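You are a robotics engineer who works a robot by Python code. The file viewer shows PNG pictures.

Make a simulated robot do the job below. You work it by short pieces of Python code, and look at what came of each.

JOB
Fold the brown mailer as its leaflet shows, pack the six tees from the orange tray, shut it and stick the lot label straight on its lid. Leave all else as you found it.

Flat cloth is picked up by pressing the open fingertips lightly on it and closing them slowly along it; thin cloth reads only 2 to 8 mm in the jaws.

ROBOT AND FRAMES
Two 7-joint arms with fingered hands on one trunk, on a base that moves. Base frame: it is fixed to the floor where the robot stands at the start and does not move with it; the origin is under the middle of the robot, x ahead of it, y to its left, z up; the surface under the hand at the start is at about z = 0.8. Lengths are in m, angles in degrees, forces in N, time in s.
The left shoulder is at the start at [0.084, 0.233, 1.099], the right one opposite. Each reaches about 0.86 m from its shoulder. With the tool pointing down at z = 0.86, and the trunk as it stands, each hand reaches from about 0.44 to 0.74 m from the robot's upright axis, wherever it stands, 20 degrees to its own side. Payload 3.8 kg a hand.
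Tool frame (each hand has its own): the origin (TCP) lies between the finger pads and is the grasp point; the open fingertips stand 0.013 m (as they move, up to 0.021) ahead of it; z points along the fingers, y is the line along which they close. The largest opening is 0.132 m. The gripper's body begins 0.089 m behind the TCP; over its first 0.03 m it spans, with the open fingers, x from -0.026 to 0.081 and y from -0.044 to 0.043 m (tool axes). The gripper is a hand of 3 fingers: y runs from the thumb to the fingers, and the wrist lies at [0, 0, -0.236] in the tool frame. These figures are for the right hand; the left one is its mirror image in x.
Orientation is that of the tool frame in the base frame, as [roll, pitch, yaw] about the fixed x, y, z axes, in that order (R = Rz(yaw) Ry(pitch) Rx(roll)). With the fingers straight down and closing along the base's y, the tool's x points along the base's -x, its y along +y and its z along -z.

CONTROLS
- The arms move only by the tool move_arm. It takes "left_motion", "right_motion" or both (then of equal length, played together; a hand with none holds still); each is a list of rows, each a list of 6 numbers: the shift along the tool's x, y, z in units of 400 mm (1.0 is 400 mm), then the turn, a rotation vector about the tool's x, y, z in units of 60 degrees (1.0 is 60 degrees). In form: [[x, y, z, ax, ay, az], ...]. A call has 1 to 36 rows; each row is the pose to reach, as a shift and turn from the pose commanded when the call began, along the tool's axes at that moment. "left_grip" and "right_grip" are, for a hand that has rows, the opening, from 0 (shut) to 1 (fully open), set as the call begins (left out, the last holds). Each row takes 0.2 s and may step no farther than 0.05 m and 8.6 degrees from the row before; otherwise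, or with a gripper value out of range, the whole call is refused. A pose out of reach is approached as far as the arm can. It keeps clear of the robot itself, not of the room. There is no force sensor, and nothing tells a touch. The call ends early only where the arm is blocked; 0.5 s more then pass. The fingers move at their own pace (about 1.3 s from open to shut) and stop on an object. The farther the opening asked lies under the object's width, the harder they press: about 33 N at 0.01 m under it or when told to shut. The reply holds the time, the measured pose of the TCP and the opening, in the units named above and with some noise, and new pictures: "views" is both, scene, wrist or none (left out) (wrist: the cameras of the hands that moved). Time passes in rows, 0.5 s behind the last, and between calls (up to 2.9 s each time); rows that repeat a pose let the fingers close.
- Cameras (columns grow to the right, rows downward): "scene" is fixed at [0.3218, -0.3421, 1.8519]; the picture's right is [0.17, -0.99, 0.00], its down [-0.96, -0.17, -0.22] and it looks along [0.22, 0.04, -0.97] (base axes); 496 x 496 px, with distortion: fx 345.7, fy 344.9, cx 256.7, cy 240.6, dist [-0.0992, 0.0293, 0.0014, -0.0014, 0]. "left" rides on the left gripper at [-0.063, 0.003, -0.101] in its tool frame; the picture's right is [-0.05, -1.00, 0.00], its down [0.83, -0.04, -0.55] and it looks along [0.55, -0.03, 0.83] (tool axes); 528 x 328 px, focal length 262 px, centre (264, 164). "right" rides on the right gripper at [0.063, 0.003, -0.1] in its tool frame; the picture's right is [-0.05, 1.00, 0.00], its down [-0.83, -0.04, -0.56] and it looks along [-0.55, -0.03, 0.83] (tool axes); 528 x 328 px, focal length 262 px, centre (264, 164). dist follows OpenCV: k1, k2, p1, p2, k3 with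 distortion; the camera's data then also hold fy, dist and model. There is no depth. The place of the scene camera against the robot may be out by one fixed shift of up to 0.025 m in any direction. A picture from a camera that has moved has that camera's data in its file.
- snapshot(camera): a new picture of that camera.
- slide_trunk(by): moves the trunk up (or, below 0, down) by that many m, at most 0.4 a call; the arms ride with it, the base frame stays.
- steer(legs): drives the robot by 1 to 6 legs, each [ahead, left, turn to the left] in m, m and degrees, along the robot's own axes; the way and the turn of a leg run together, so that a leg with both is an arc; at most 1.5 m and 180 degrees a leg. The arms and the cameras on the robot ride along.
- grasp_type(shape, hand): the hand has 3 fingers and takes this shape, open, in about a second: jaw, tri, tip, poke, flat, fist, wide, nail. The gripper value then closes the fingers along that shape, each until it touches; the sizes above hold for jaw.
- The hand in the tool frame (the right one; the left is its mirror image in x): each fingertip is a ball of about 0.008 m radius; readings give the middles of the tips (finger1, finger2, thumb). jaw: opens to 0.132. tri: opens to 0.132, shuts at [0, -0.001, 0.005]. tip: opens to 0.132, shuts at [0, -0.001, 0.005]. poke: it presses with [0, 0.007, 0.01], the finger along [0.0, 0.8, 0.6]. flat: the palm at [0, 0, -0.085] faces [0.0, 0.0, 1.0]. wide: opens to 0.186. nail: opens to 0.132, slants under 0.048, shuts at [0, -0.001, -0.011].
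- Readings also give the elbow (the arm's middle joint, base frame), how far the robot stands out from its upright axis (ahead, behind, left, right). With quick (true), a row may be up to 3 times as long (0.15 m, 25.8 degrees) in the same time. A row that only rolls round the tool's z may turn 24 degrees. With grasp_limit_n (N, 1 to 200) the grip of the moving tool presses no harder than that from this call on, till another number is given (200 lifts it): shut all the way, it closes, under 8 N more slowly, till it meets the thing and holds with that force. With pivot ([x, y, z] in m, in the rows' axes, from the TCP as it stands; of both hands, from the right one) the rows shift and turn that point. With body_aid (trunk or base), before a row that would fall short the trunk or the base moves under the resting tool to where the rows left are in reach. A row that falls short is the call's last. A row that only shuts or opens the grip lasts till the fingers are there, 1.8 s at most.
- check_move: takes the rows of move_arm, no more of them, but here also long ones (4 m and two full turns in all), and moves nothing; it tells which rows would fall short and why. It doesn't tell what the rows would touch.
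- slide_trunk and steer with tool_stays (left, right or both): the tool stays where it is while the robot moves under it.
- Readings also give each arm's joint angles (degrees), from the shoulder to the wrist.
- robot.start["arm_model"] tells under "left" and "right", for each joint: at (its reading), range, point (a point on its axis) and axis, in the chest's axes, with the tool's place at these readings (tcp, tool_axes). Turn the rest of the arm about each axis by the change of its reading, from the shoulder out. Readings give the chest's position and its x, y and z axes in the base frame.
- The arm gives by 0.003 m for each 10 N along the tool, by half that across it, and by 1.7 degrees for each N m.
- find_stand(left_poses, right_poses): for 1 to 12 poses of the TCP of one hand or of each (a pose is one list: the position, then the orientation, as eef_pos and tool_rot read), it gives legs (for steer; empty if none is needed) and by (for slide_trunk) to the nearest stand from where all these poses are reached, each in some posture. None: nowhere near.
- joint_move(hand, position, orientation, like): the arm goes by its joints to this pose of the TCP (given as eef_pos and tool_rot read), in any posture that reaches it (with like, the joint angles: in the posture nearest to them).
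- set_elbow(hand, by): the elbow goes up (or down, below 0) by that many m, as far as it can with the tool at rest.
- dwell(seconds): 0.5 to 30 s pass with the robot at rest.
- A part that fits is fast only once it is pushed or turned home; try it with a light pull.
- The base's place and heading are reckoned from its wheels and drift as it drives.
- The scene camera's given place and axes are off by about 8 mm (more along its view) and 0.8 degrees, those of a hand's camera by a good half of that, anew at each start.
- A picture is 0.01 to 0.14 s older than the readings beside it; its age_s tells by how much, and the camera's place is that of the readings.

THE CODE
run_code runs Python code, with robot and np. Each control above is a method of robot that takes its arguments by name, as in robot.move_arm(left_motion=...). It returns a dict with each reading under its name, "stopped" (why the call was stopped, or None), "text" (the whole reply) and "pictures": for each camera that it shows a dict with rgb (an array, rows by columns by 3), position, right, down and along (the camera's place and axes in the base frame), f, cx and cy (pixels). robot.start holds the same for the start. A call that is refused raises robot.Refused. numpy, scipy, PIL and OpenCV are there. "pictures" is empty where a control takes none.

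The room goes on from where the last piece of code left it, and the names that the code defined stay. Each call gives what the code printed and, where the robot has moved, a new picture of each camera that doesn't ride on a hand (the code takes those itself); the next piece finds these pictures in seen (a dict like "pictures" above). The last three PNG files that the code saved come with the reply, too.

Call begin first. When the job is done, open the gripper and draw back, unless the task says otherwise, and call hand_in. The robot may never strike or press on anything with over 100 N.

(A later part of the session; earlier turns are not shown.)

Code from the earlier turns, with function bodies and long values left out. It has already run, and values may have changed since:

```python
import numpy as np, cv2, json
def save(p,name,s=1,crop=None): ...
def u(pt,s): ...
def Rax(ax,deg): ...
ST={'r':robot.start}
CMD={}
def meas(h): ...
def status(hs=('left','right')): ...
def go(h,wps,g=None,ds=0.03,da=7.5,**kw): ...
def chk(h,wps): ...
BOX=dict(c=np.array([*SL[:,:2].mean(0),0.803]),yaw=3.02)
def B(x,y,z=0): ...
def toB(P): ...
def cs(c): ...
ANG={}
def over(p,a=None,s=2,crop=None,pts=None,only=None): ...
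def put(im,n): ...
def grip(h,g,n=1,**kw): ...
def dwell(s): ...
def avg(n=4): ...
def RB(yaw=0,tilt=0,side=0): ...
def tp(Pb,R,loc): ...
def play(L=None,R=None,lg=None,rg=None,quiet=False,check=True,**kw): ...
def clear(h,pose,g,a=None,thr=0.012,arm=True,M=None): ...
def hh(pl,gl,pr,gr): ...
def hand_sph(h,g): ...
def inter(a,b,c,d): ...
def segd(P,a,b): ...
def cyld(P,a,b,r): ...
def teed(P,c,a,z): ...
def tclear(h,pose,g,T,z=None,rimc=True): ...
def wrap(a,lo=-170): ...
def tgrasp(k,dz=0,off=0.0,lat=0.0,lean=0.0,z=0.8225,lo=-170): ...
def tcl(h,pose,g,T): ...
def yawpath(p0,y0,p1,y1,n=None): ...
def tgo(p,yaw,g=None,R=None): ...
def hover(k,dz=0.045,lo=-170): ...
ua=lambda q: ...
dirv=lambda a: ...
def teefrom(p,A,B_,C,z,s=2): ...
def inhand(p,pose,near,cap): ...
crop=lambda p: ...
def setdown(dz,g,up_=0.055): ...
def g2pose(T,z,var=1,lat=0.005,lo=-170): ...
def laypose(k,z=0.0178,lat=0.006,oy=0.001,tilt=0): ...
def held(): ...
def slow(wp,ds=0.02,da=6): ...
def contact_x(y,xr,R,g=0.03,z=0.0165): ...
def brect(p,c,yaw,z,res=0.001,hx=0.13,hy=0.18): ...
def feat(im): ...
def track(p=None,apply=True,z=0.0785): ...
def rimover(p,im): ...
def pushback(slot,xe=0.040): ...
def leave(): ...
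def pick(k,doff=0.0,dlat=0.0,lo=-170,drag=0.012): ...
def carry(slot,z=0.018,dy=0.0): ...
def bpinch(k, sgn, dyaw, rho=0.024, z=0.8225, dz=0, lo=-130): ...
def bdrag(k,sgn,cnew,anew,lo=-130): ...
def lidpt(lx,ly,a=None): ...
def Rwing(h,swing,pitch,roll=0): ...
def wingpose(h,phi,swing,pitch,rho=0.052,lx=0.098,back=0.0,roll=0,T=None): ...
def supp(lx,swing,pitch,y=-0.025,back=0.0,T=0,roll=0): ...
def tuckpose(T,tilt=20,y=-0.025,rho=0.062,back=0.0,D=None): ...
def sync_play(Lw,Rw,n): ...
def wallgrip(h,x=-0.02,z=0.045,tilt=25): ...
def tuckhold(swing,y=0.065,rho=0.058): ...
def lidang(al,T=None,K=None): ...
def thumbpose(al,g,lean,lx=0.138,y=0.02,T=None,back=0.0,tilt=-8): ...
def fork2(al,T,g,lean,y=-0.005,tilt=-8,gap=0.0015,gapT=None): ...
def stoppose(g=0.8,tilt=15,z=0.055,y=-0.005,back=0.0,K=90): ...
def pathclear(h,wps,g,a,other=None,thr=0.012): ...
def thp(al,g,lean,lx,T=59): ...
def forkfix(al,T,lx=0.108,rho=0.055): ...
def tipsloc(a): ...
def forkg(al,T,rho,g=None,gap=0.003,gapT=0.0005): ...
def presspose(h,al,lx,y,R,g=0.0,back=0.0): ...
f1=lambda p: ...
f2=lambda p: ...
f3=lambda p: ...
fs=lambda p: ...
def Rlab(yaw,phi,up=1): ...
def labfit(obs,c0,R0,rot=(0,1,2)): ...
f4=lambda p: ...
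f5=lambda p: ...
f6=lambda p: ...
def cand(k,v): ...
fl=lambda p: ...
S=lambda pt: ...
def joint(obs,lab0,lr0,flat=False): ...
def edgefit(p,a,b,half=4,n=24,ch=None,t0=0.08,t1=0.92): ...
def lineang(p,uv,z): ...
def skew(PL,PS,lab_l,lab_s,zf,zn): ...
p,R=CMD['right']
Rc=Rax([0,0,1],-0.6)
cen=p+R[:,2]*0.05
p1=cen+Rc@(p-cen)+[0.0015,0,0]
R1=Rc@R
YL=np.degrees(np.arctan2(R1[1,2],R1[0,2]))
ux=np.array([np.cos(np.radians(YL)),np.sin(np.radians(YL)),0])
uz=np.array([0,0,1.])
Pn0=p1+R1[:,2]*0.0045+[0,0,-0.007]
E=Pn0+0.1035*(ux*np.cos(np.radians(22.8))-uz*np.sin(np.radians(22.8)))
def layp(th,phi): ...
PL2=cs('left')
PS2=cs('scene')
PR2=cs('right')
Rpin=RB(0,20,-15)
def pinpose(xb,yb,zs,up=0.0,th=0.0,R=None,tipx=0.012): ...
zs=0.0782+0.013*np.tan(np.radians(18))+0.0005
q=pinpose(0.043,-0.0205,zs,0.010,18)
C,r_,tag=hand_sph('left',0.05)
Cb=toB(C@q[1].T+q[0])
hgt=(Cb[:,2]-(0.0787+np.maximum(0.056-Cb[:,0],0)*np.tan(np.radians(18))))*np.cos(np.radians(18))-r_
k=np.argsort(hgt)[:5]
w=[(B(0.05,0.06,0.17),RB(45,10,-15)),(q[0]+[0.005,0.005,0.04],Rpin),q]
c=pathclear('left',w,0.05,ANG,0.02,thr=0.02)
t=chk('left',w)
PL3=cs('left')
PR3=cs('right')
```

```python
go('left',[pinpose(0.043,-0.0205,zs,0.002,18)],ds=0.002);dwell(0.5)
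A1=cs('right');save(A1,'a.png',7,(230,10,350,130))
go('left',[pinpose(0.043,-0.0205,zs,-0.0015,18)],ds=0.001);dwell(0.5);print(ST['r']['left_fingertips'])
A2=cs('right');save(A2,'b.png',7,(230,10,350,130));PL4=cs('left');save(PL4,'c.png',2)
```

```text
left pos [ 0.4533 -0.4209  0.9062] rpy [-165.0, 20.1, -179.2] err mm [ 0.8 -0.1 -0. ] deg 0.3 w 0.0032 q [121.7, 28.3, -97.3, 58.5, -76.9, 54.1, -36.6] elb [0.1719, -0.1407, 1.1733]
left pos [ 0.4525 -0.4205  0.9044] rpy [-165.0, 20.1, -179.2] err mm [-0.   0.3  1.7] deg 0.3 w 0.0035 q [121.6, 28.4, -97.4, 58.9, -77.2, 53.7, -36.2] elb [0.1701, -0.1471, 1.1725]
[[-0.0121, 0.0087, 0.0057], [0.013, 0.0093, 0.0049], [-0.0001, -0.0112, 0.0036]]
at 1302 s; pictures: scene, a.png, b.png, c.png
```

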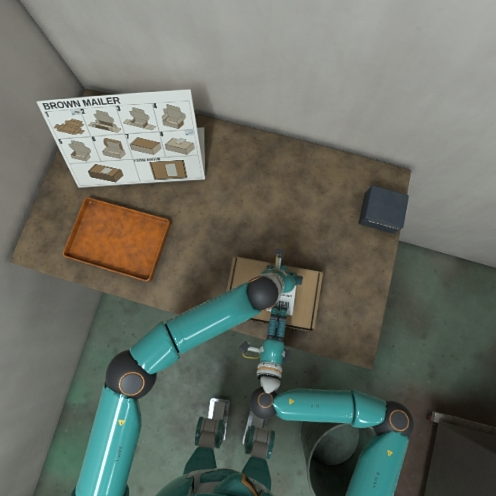

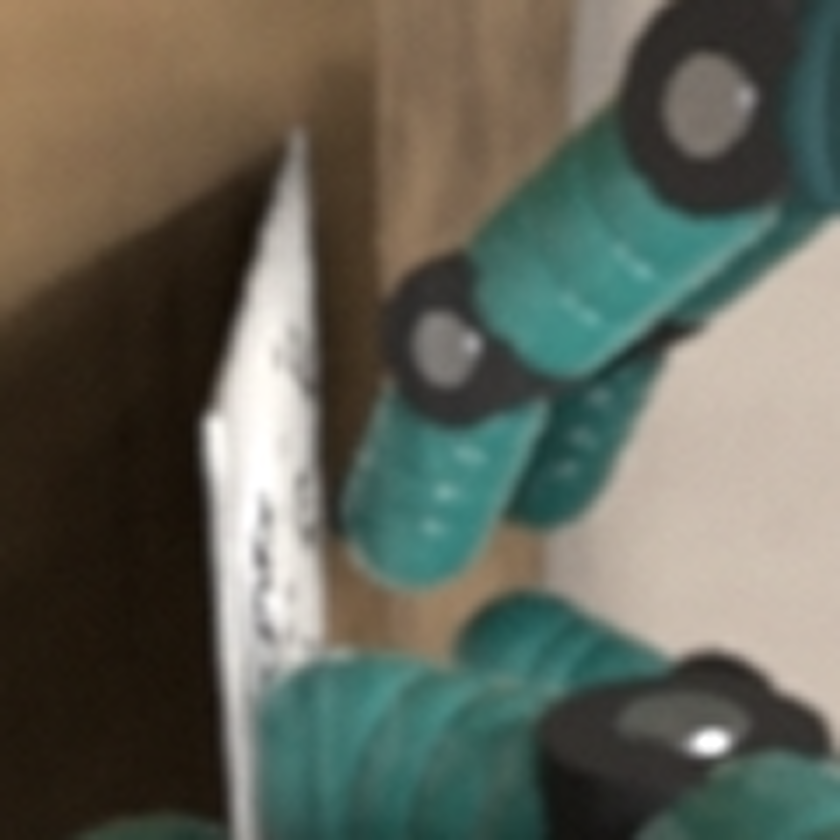

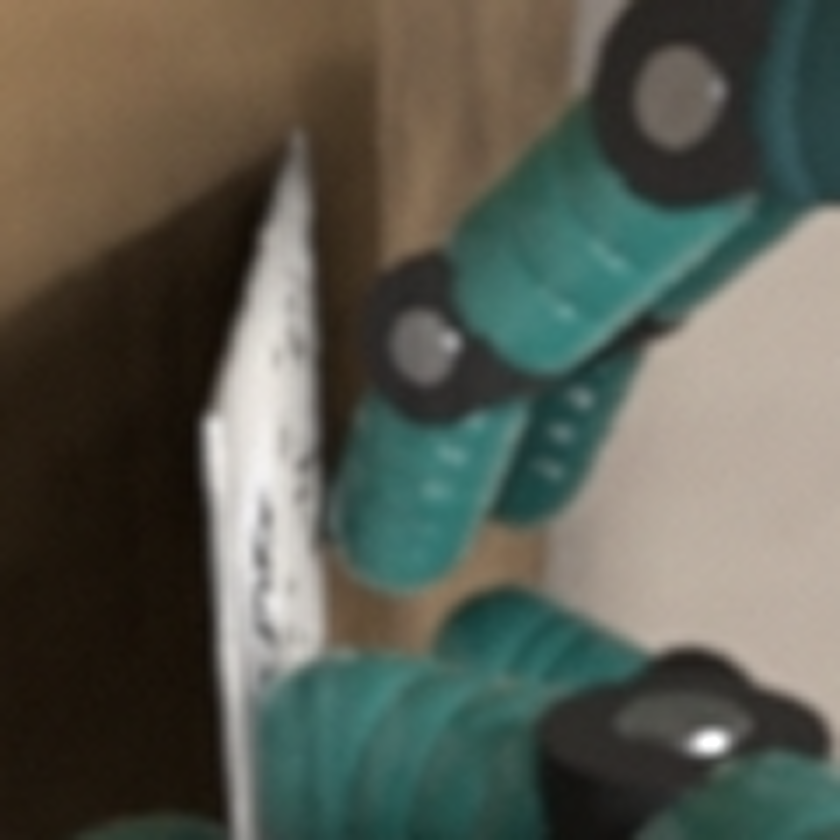

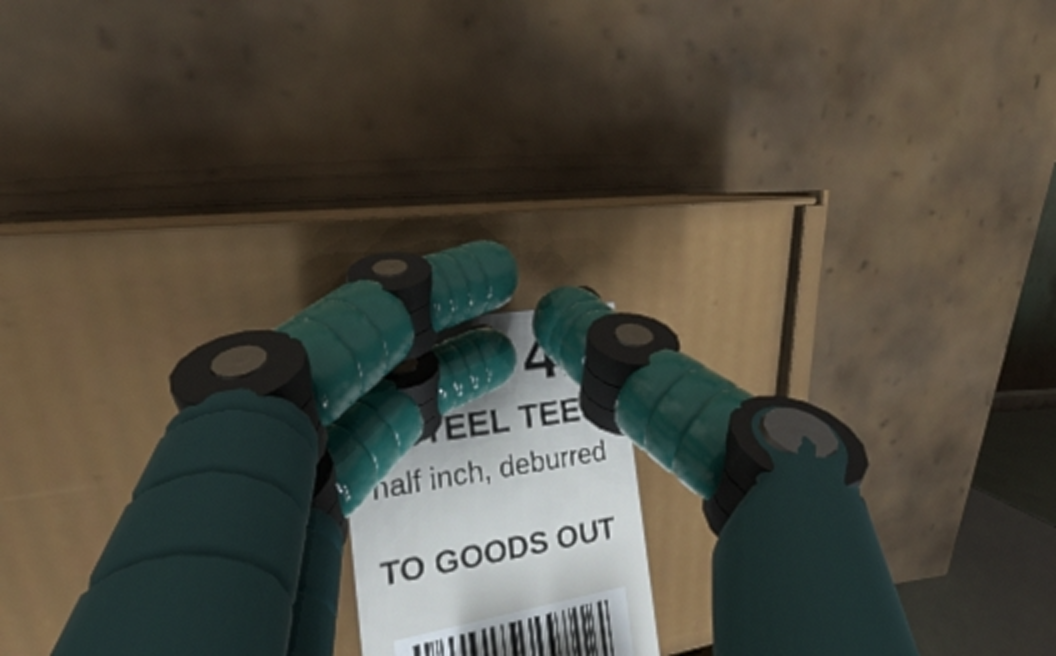

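```python
p,R=CMD['right']
go('right',[(p+[0,0,0.002],R)],g=0.07,quiet=True);grip('right',0.07,2)
A3=cs('right');save(A3,'a.png',2)
p,R=CMD['right']
go('right',[(p-ux*0.008,R)],ds=0.002)
A4=cs('right');save(A4,'b.png',2);PL5=cs('left');save(PL5,'c.png',2)
```

```text
right g 0.07 w 0.007 [[0.0118, 0.0118, 0.0052], [-0.0125, 0.0117, 0.0051], [-0.0002, -0.0116, 0.0038]]
right pos [ 0.3436 -0.4128  0.9143] rpy [111.7, -0.2, 90.1] err mm [-0.2  1.8 -0.9] deg 0.4 w 0.0098 q [85.6, 42.8, -73.7, 123.5, 1.9, -97.7, 93.0] elb [0.1389, -0.7161, 1.014]
at 1305 s; pictures: scene, a.png, b.png, c.png
```

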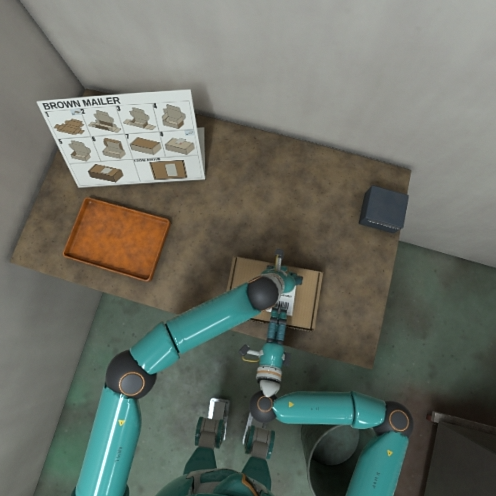

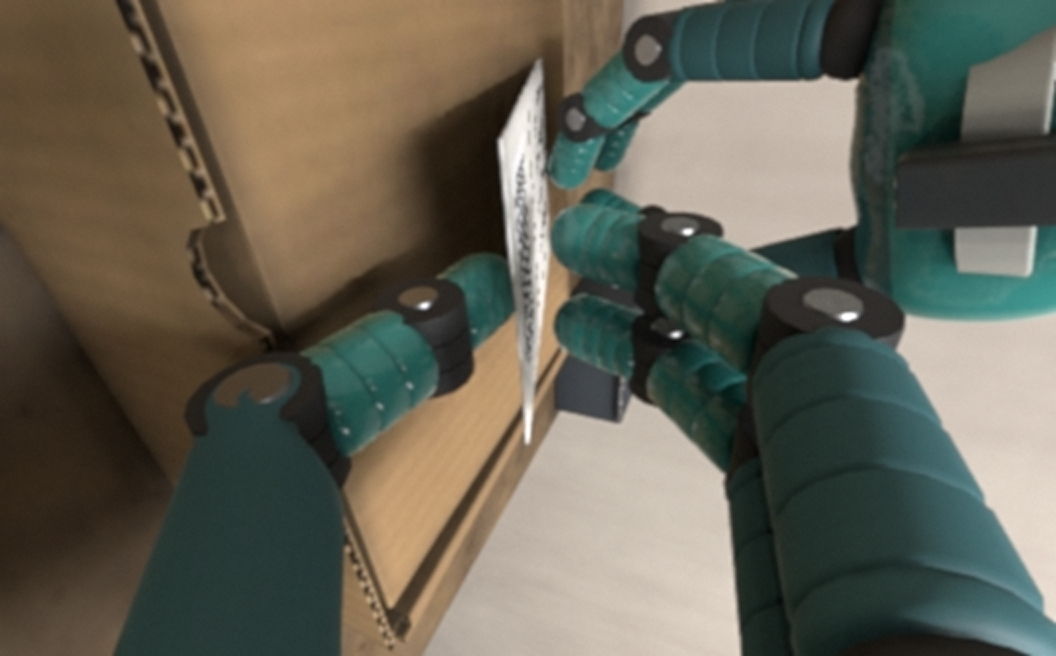

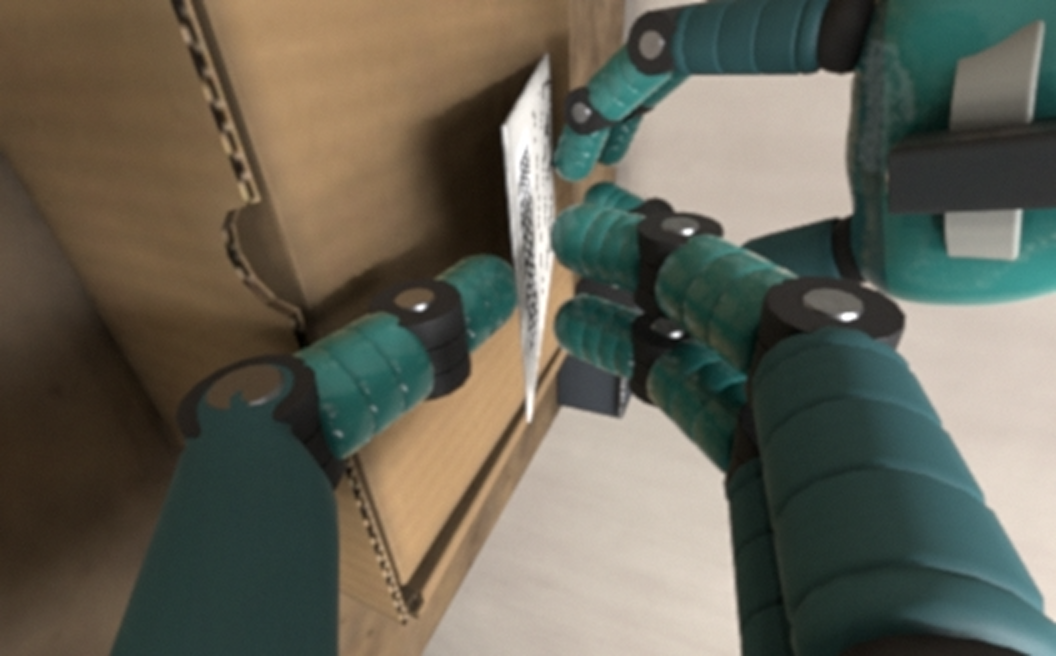

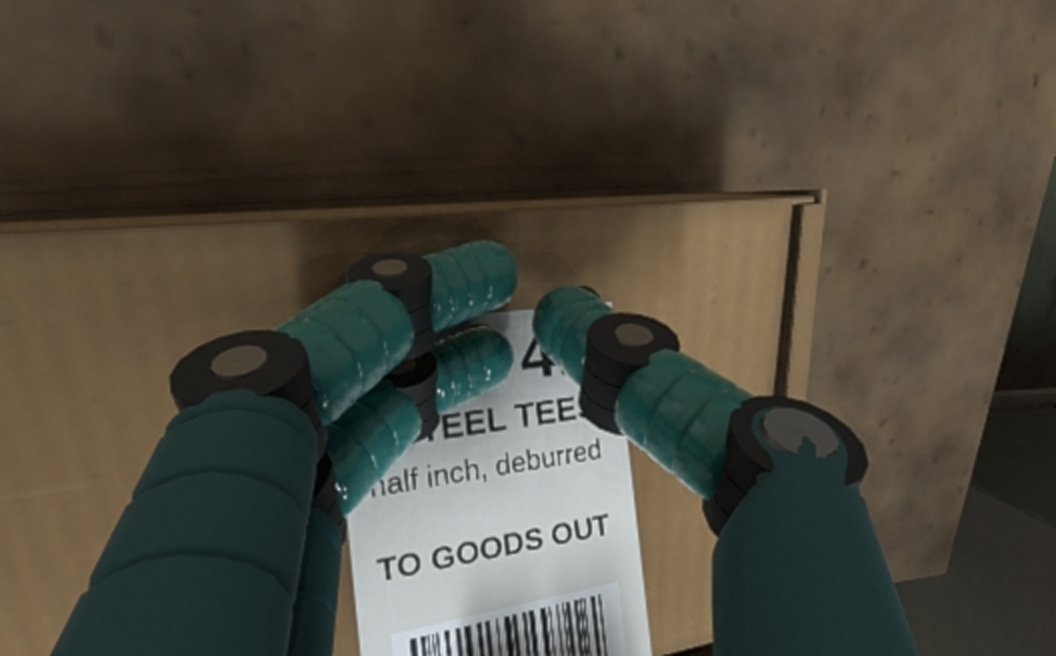

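```python
p,R=CMD['right']
wr=[(p-ux*0.006+[0,0,-0.002],R),(p-ux*0.012+[0,0,-0.005],R),(p-ux*0.018+[0,0,-0.007],R),(p-ux*0.026+[0,0,-0.007],R)]
for q in wr: print(clear('right',q,0.08,ANG,0.02))
wl=[pinpose(0.043,-0.0205,zs,d,18) for d in (-0.0024,-0.003,-0.0035,-0.004)]
if all(min(v[0] for v in clear('right',q,0.08,ANG,0.05).values())>=1 for q in wr):
    Lp=[];Rp=[];l0,r0=CMD['left'],CMD['right']
    for l,r_ in zip(wl,wr):
        for t in (1/3,2/3,1):
            Lp.append((l0[0]+(l[0]-l0[0])*t,l[1]));Rp.append((r0[0]+(r_[0]-r0[0])*t,r_[1]))
        l0,r0=l,r_
    play(L=Lp,R=Rp);dwell(0.5)
A4=cs('right');save(A4,'b.png',2);PL5=cs('left');save(PL5,'c.png',2)
```

```text
{'F': (6, 't2'), 'D': (10, 't2'), 'T': (10, 't2')}
{'F': (5, 't2'), 'D': (9, 't3'), 'T': (9, 't3')}
{'F': (5, 't2'), 'D': (8, 't3'), 'T': (8, 't3')}
{'F': (6, 't3'), 'D': (9, 't3'), 'T': (9, 't3')}
left pos [ 0.4526 -0.4207  0.9009] rpy [-165.1, 20.1, -179.2] err mm [0.1 0.1 0.7] deg 0.3 w 0.0033 q [121.4, 28.2, -97.4, 58.6, -77.2, 53.6, -36.4] elb [0.1753, -0.1492, 1.1678]
right pos [ 0.3175 -0.4135  0.9098] rpy [111.8, -0.2, 90.2] err mm [-0.3  1.2  1.6] deg 0.3 w 0.0093 q [83.7, 41.8, -74.8, 127.4, -0.6, -102.1, 93.5] elb [0.1366, -0.7103, 1.0019]
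at 1308 s; pictures: scene, b.png, c.png
```

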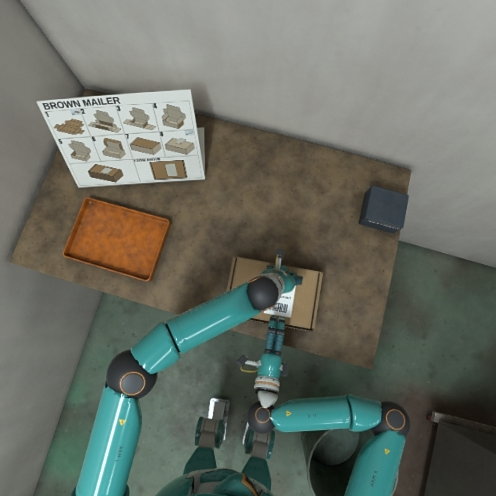

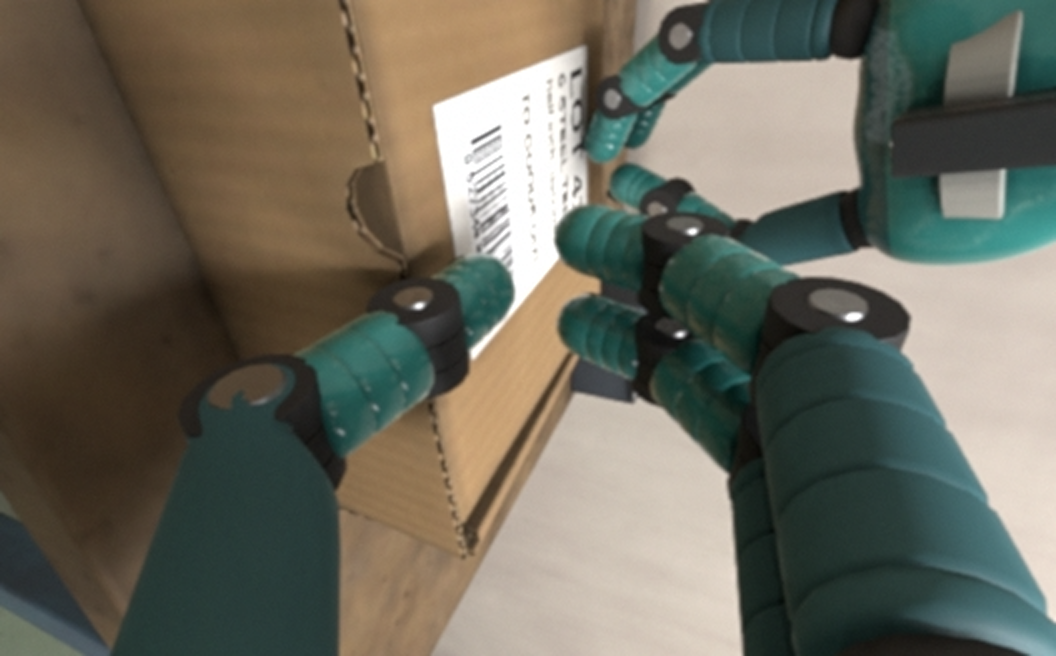

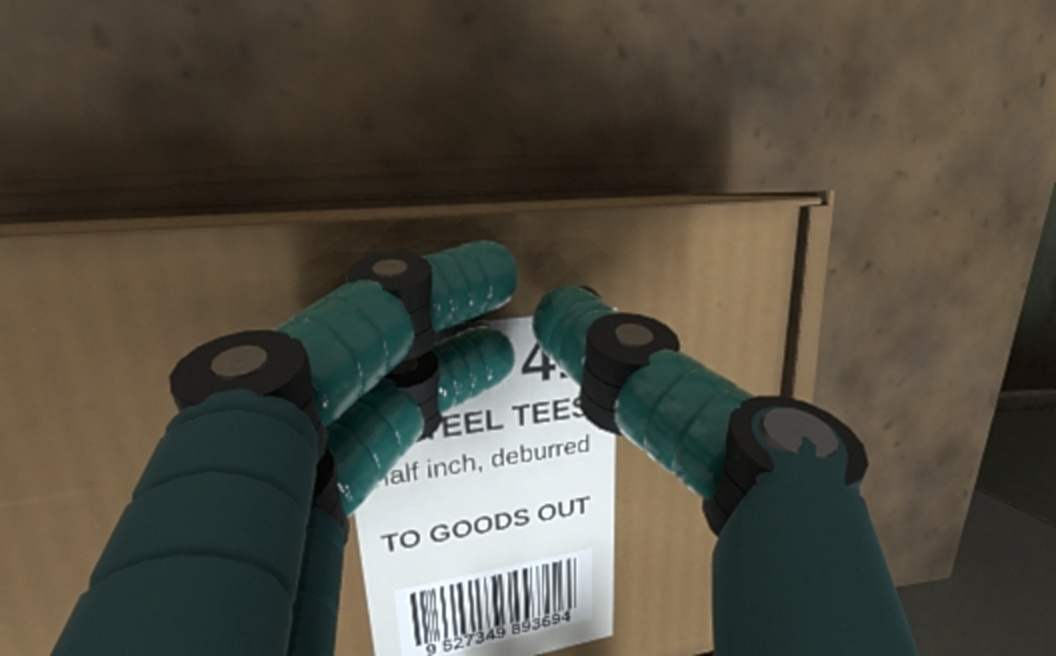

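```python
pl_,Rl_=CMD['left'];p,R=CMD['right']
go('left',[(pl_+[0,0,0.012],Rl_)],ds=0.003,quiet=True)
wr=[(p+[0,-0.01,0.035],R),(p+[0.03,-0.17,0.08],R)]
c=pathclear('right',wr,0.08,ANG,0.03,thr=0.02);print(c,chk('right',wr)[:30])
go('right',wr,ds=0.02)
wl=[(pl_+[0,0.0,0.05],Rl_),(B(0.035,-0.02,0.175),RB(0,12,-8))]
print(pathclear('left',wl,1.0,ANG,0.08,thr=0.02),chk('left',wl)[:30])
go('left',wl[:1],quiet=True);go('left',wl[1:],g=1.0);dwell(1.0)
PL6=cs('left');save(PL6,'a.png',2);PS6=cs('scene');save(PS6,'c.png',8,(215,245,335,345))
```

```text
({'F': (18, 't3')}, 42) every row is in reach
right fi
right pos [ 0.3485 -0.5837  0.9889] rpy [111.9, -0.2, 90.2] err mm [0.7 1.  0.7] deg 0.2 w 0.0093 q [80.4, 80.4, -60.1, 138.4, 16.3, -76.8, 90.0] elb [0.0366, -0.868, 1.1032]
({'K': (18, 'f3'), 'D': (9, 'f3')}, 98) every row is in reach
left fin
left pos [ 0.4317 -0.4145  0.9777] rpy [-172.0, 11.8, -179.4] err mm [-1.4 -0.9 -0.3] deg 0.2 w 0.0953 q [129.1, 24.1, -93.9, 46.4, -69.1, 74.7, -42.4] elb [0.1605, -0.1794, 1.2]
at 1315 s; pictures: scene, a.png, c.png
```

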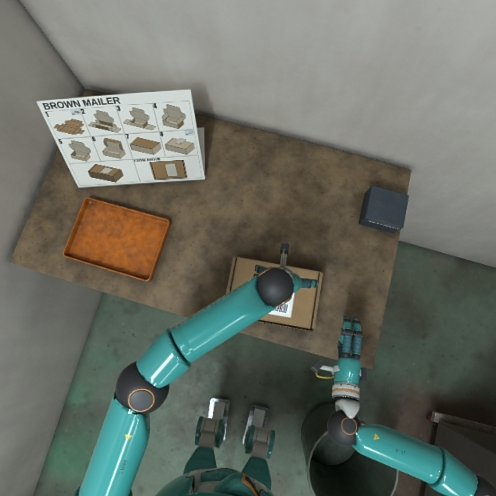

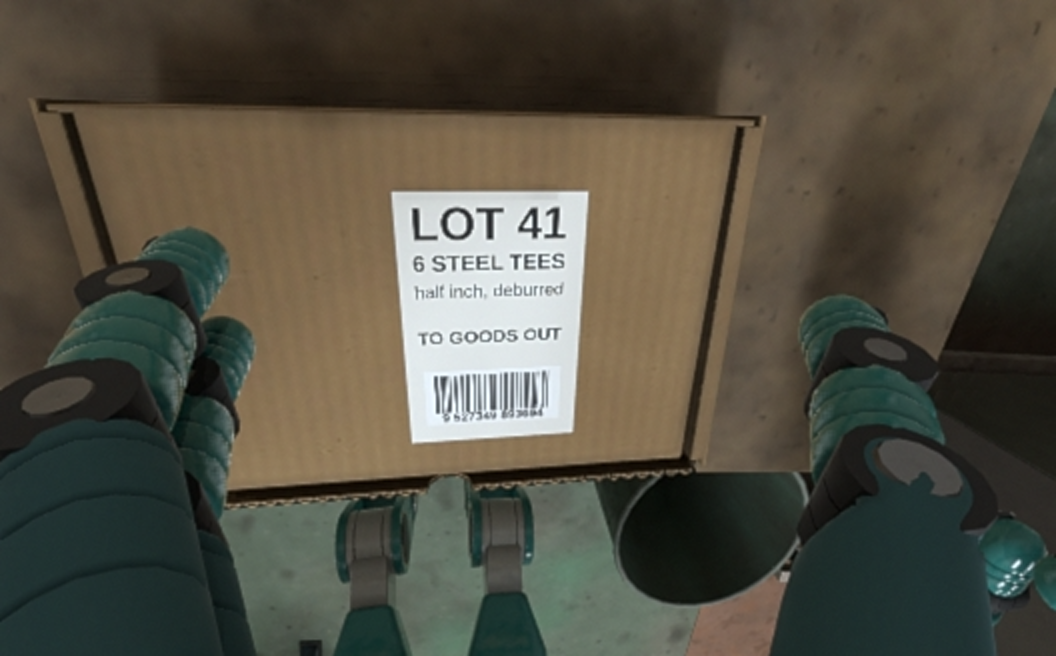

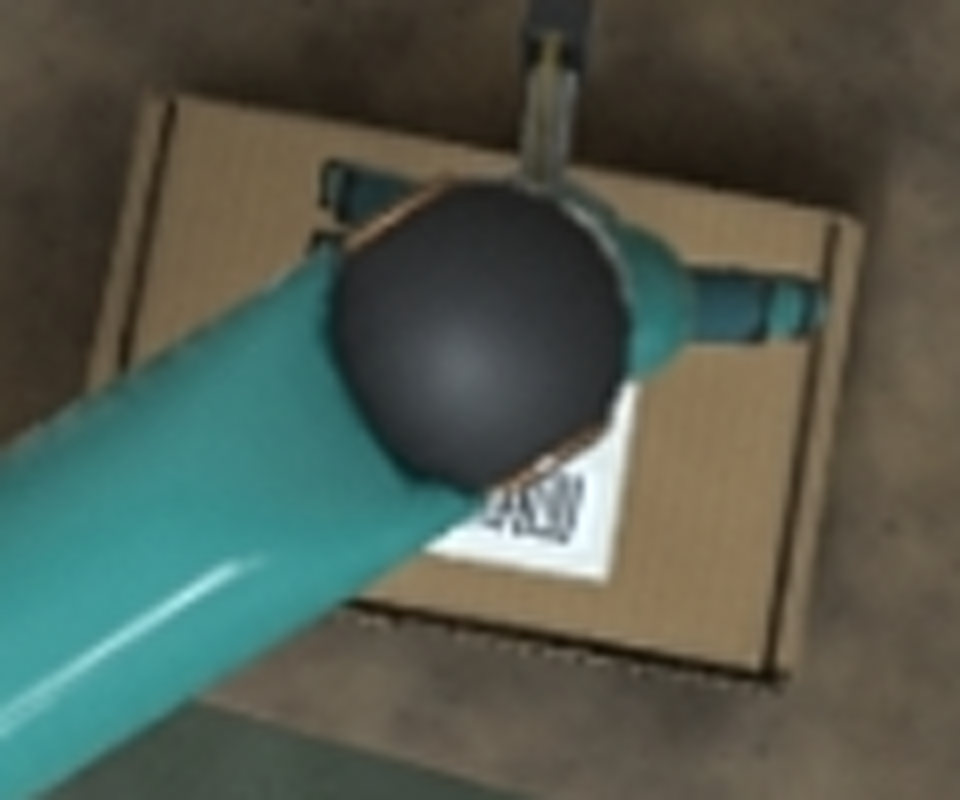

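```python
f2_=lambda p:u(p,2)
def measlab(p,E_):
    o={}
    for k,(a_,b_,h) in E_.items():
        m,an,sd=lineang(p,edgefit(p,f2_(a_),f2_(b_),h),0.8815);o[k]=(m,an);print(k,np.round(m,4),round(an,2),round(sd,4))
    return o
E6={'back':((60,99),(740,115),2),'lidL':((74,115),(112,260),1),'lidR':((738,130),(683,450),1),'front':((232,489),(680,456),2),'far':((391,192),(589,191),3),'near':((412,443),(574,431),3),'L':((391,192),(412,443),3),'R':((589,191),(574,431),3)}
o=measlab(PL6,E6)
put(brect(PL6,BOX['c'],BOX['yaw'],0.0785)[0].astype(np.uint8) if False else over(PL6,None,2),'a.png')
```

```text
back [0.0824 0.008 ] 89.97 0.0001
lidL [0.0548 0.1163] 179.86 0.0001
lidR [ 0.0089 -0.1175] 179.06 0.0
front [-0.0766 -0.0055] 89.73 0.0002
far [ 0.0537 -0.0213] 90.11 0.0
near [-0.0581 -0.0217] 89.96 0.0001
L [0.0017 0.016 ] 0.24 0.0001
R [ 0.002  -0.0596] 179.67 0.0001
at 1315 s; pictures: a.png
```

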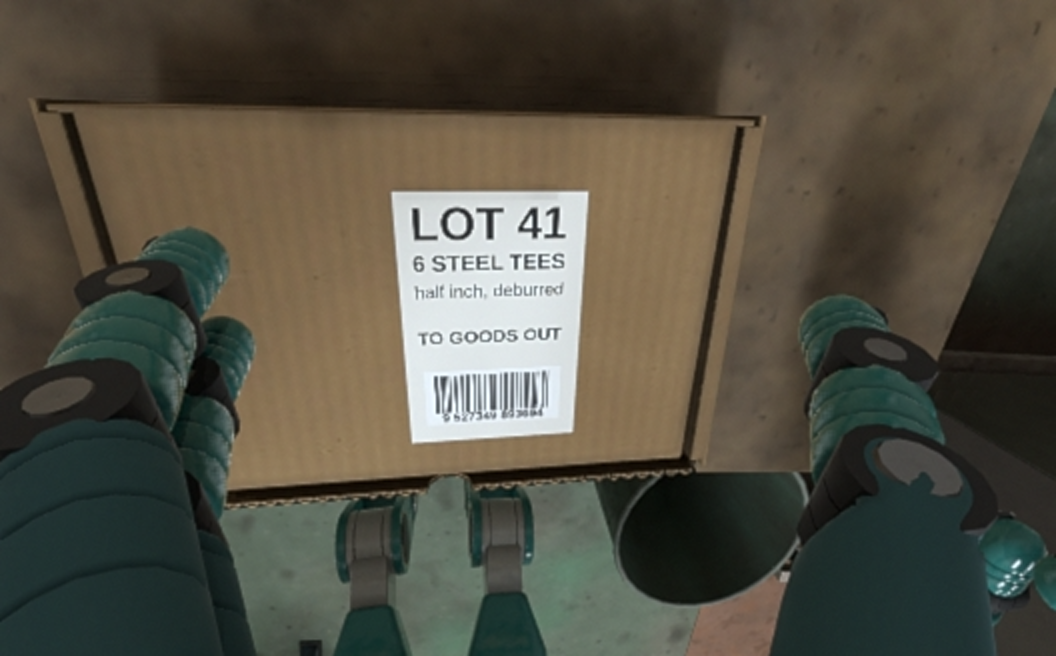

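```python
Rpr=RB(0,14,-10);XC,YC=-0.0022,-0.0215
def prs(dx,dy,up): return pinpose(XC+dx,YC+dy,0.0785,up,0,R=Rpr)
grip('left',0.03,1)
print(clear('left',prs(0,0,0),0.03,ANG,0.02),chk('left',[prs(0,0,0)])[:30],hh(prs(-0.045,-0.028,0),0.03,CMD['right'],0.08))
go('left',[prs(0,0,0.02),prs(0,0,0.005)],ds=0.015)
for d in (0.0,-0.002,-0.004,-0.0055):
    go('left',[prs(0,0,d)],ds=0.0015,quiet=True);dwell(0.5);m=avg(4)['left'];print(d,np.round((m[0]-CMD['left'][0])*1000,1),ST['r']['left_fingertips'])
dwell(1.5)
A5=cs('left');save(A5,'a.png',2);save(cs('right'),'b.png',2)
```

```text
left g 0.03 w 0.0051 [[-0.0114, 0.0082, 0.0047], [0.0124, 0.0088, 0.0053], [-0.0002, -0.0112, 0.0039]]
{'D': (2, 'f3')} every row is in reach
left fin (60, 'aux', 'cam')
left pos [ 0.4065 -0.4232  0.9052] rpy [-170.0, 14.1, -179.2] err mm [ 0.4 -0.4  1.6] deg 0.3 w 0.0037 q [124.7, 28.2, -98.7, 64.2, -74.8, 60.7, -30.3] elb [0.1679, -0.1502, 1.1894]
0.0 [ 0.3 -1.   0.7] [[-0.012, 0.0094, 0.0054], [0.0118, 0.0094, 0.0047], [-0.0002, -0.0112, 0.0039]]
-0.002 [ 0.4 -1.4  0.8] [[-0.012, 0.0094, 0.0054], [0.0121, 0.0103, 0.0056], [-0.0002, -0.0112, 0.0039]]
-0.004 [-0.1  0.8  3. ] [[-0.012, 0.0094, 0.0054], [0.0119, 0.01, 0.0051], [-0.0002, -0.0112, 0.0039]]
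-0.0055 [0.1 0.5 4. ] [[-0.012, 0.0094, 0.0054], [0.0119, 0.01, 0.0051], [-0.0002, -0.0112, 0.0039]]
at 1337 s; pictures: scene, a.png, b.png
```

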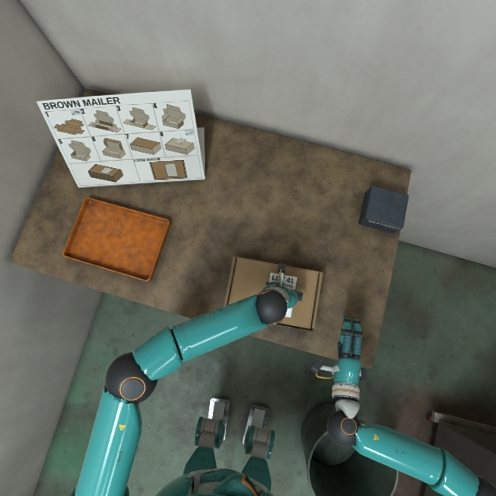

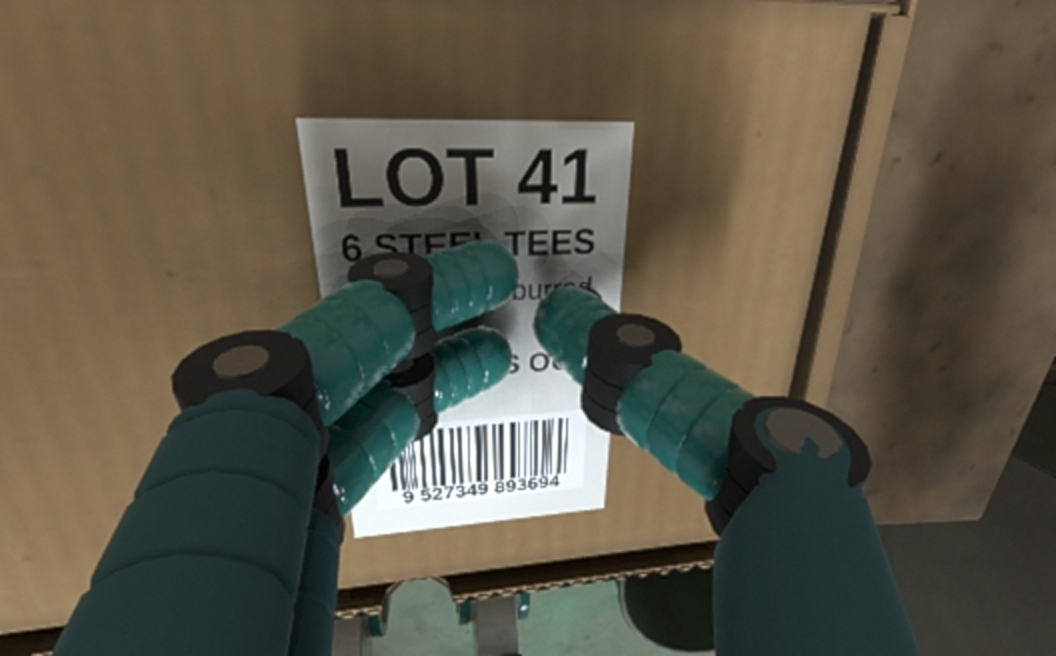

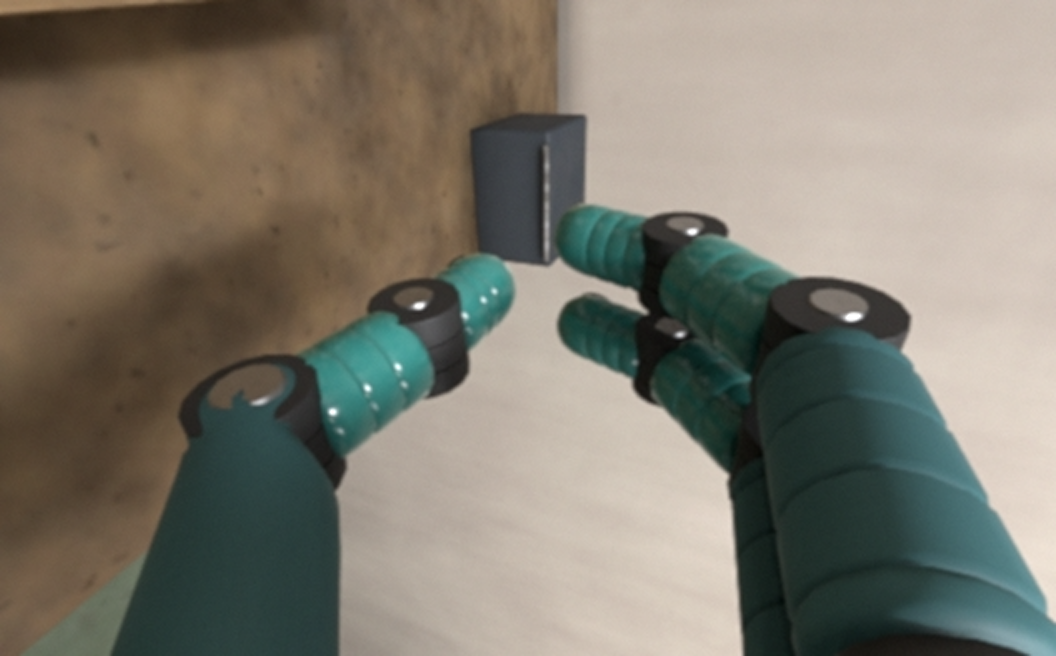

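```python
go('left',[prs(0,0,0.008)],ds=0.003,quiet=True)
for dx,dy in [(0.042,0),(0.042,0.026),(0,0.026),(-0.042,0.026),(-0.042,0),(-0.042,-0.026),(0,-0.026),(0.042,-0.026)]:
    d=-0.005+dx*0.018
    go('left',[prs(dx,dy,0.008)],ds=0.015,quiet=True);go('left',[prs(dx,dy,0.002),prs(dx,dy,d)],ds=0.002,quiet=True);dwell(1.0)
    print(dx,dy,np.round((meas('left')[0]-CMD['left'][0])*1000,1))
    go('left',[prs(dx,dy,0.008)],ds=0.003,quiet=True)
go('left',[prs(0.03,0,0.05)],quiet=True);go('left',[(B(0.035,-0.02,0.175),RB(0,12,-8))],g=1.0);dwell(1.5)
PL7=cs('left');save(PL7,'a.png',2);o=measlab(PL7,E6)
```

```text
0.042 0 [-0.5  0.5  2.9]
0.042 0.026 [1.2 2.2 5. ]
0 0.026 [0.2 0.1 2.9]
-0.042 0.026 [-1.9 -0.2  3.3]
-0.042 0 [0.8 0.7 2.5]
-0.042 -0.026 [-0.2  0.8  2.5]
0 -0.026 [0.7 0.2 4.2]
0.042 -0.026 [ 0.1 -0.4  4.2]
left pos [ 0.4329 -0.4128  0.977 ] rpy [-171.9, 11.9, -179.7] err mm [-0.2  0.8 -1. ] deg 0.3 w 0.0836 q [129.3, 24.4, -93.5, 46.8, -69.5, 74.8, -42.5] elb [0.1633, -0.1818, 1.2029]
back [0.0823 0.0084] 89.69 0.0002
lidL [0.0556 0.1171] 179.96 0.0001
lidR [ 0.0083 -0.1169] 178.76 0.0001
front [-0.0771 -0.0042] 89.74 0.0001
far [ 0.0535 -0.0209] 90.12 0.0001
near [-0.0585 -0.0206] 90.04 0.0001
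L [0.0019 0.0165] 0.2 0.0001
R [ 0.0017 -0.0592] 179.59 0.0001
at 1382 s; pictures: scene, a.png
```

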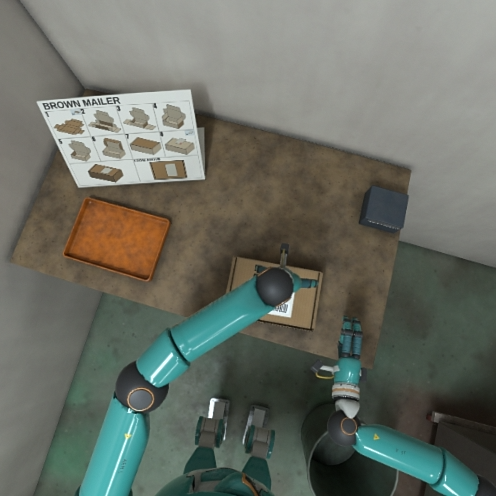

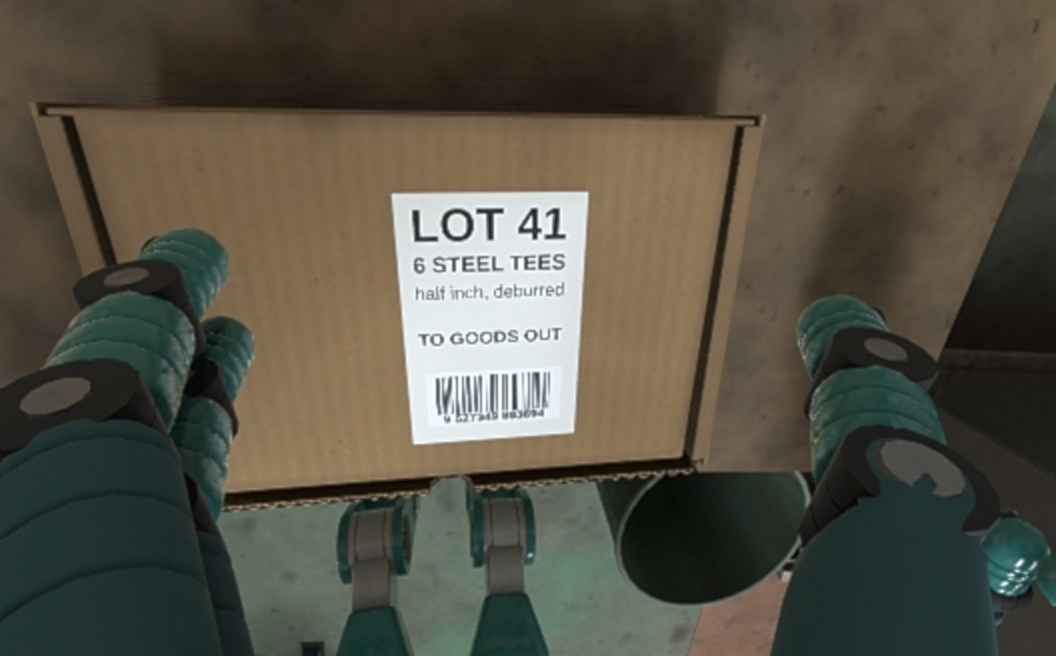

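```python
grip('left',0.03,1)
go('left',[prs(0,-0.003,0.02),prs(0,-0.003,0.004)],ds=0.015,quiet=True)
go('left',[prs(0,-0.003,-0.0028)],ds=0.0015,quiet=True);dwell(0.5);print(np.round((avg(4)['left'][0]-CMD['left'][0])*1000,1))
B1=cs('left')
go('left',[prs(0,0.005,-0.0028)],ds=0.001,quiet=True);dwell(0.5);print(np.round((avg(4)['left'][0]-CMD['left'][0])*1000,1))
B2=cs('left');save(B1,'b.png',2);save(B2,'c.png',2)
go('left',[prs(0,0.005,0.008)],ds=0.003,quiet=True)
go('left',[prs(0.03,0,0.05)],quiet=True);go('left',[(B(0.035,-0.02,0.175),RB(0,12,-8))],g=1.0);dwell(1.5)
PL8=cs('left');save(PL8,'a.png',2);o=measlab(PL8,E6)
```

```text
left g 0.03 w 0.0044 [[-0.0116, 0.0101, 0.0049], [0.0121, 0.0097, 0.0054], [0.0003, -0.0113, 0.0042]]
[0.5 1.  2.1]
[-0.2 -0.4  1.8]
left pos [ 0.4337 -0.4134  0.978 ] rpy [-172.0, 12.0, -179.7] err mm [0.6 0.2 0. ] deg 0.2 w 0.0824 q [130.1, 24.4, -94.7, 46.7, -68.3, 74.5, -42.7] elb [0.1627, -0.1805, 1.2019]
back [0.0833 0.0077] 89.35 0.0004
lidL [0.0564 0.1166] 179.88 0.0001
lidR [ 0.0092 -0.1181] 178.99 0.0001
front [-0.0773 -0.0052] 89.59 0.0001
far [ 0.0534 -0.0216] 90.4 0.0
near [-0.059  -0.0216] 90.03 0.0001
L [0.0026 0.0158] 0.27 0.0001
R [ 0.0025 -0.0602] 179.69 0.0001
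at 1402 s; pictures: scene, b.png, c.png, a.png
```

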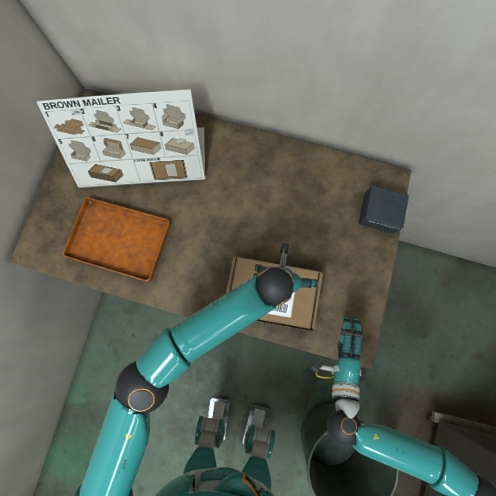

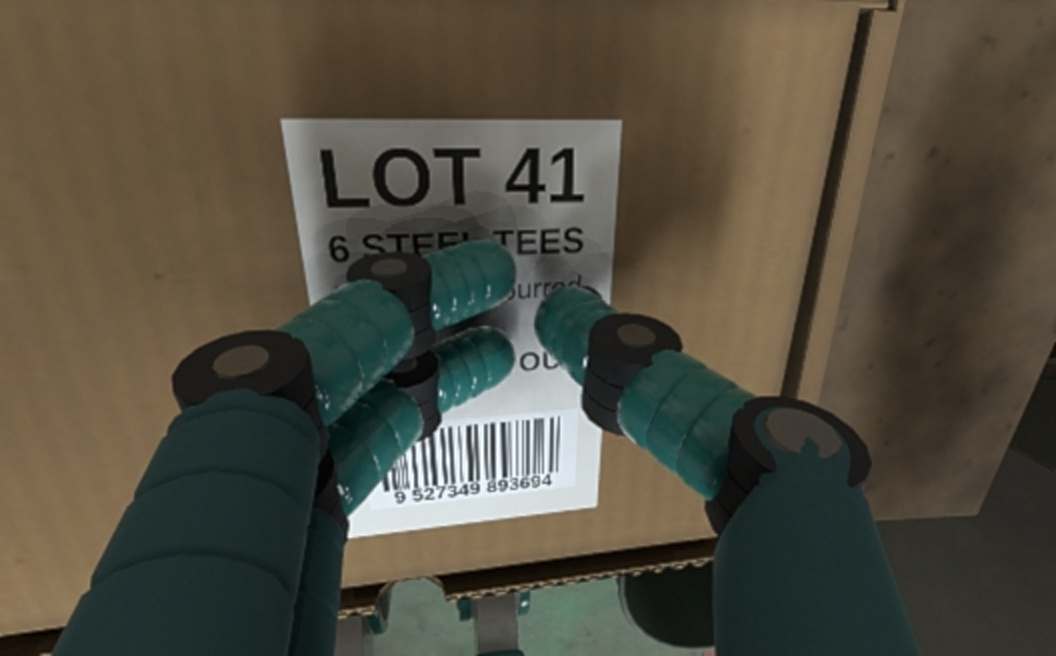

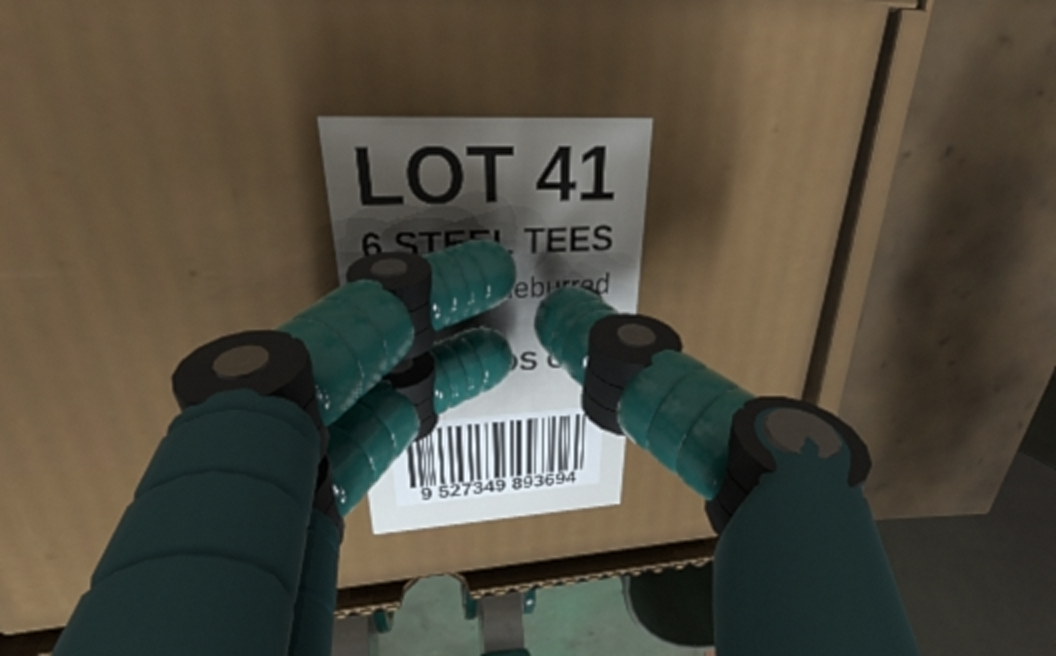

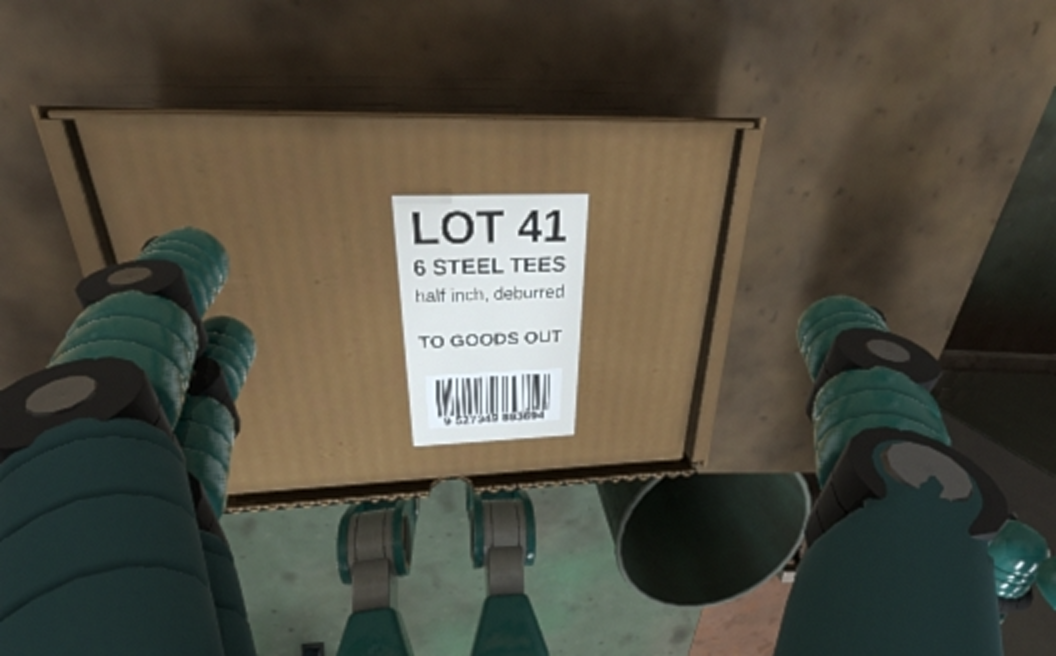

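```python
wl=[(B(0.0,0.08,0.22),RB(15,5,-12)),(np.array([0.26,-0.12,1.05]),RB(30,0,-12))]
p,R=CMD['right'];wr=[(np.array([0.33,-0.64,1.0]),R)]
print(pathclear('left',wl,1.0,ANG,0.08,thr=0.03),chk('left',wl)[:25],pathclear('right',wr,1.0,ANG,1.0,thr=0.03),chk('right',wr)[:25])
go('left',wl,grasp_limit_n=200);go('right',wr,g=1.0,grasp_limit_n=200);dwell(15);status()
SF=cs('scene');S0=robot.start['pictures']['scene']['rgb']
im=np.hstack([S0[70:390,0:430],SF['rgb'][70:390,0:430]]);save(im,'a.png',1.6)
save(((S0.astype(float)+SF['rgb'])/2).astype(np.uint8),'b.png',2.5,(0,70,430,390))
save(SF,'c.png',8,(215,245,335,345))
```

```text
({}, 106) every row is in reach
lef ({}, 109) every row is in reach
rig
left pos [ 0.2594 -0.1198  1.0517] rpy [-167.9, 0.1, -149.7] err mm [-0.6  0.2  1.7] deg 0.3 w 0.1319 q [135.9, 87.1, -94.7, 107.1, -62.9, 81.3, -13.3] elb [0.0116, 0.1204, 1.252]
right pos [ 0.3289 -0.6382  1.0007] rpy [111.9, -0.1, 90.1] err mm [-1.1  1.8  0.7] deg 0.1 w 0.1014 q [76.6, 95.0, -58.9, 141.6, 17.8, -65.3, 93.1] elb [-0.0263, -0.8994, 1.1501]
left pos [ 0.2596 -0.12    1.0516] rpy [-168.0, 0.0, -149.7] err mm [-0.4  0.   1.6] deg 0.2 w 0.1319 q [135.9, 87.0, -94.8, 106.9, -62.8, 81.4, -13.4] elb [0.0119, 0.1196, 1.2537]
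right pos [ 0.3292 -0.6381  1.001 ] rpy [111.9, -0.1, 90.1] err mm [-0.8  1.9  1. ] deg 0.1 w 0.1311 q [76.7, 94.9, -58.9, 141.6, 17.8, -65.5, 93.0] elb [-0.026, -0.8985, 1.1487]
at 1421 s; pictures: scene, a.png, b.png, c.png
```

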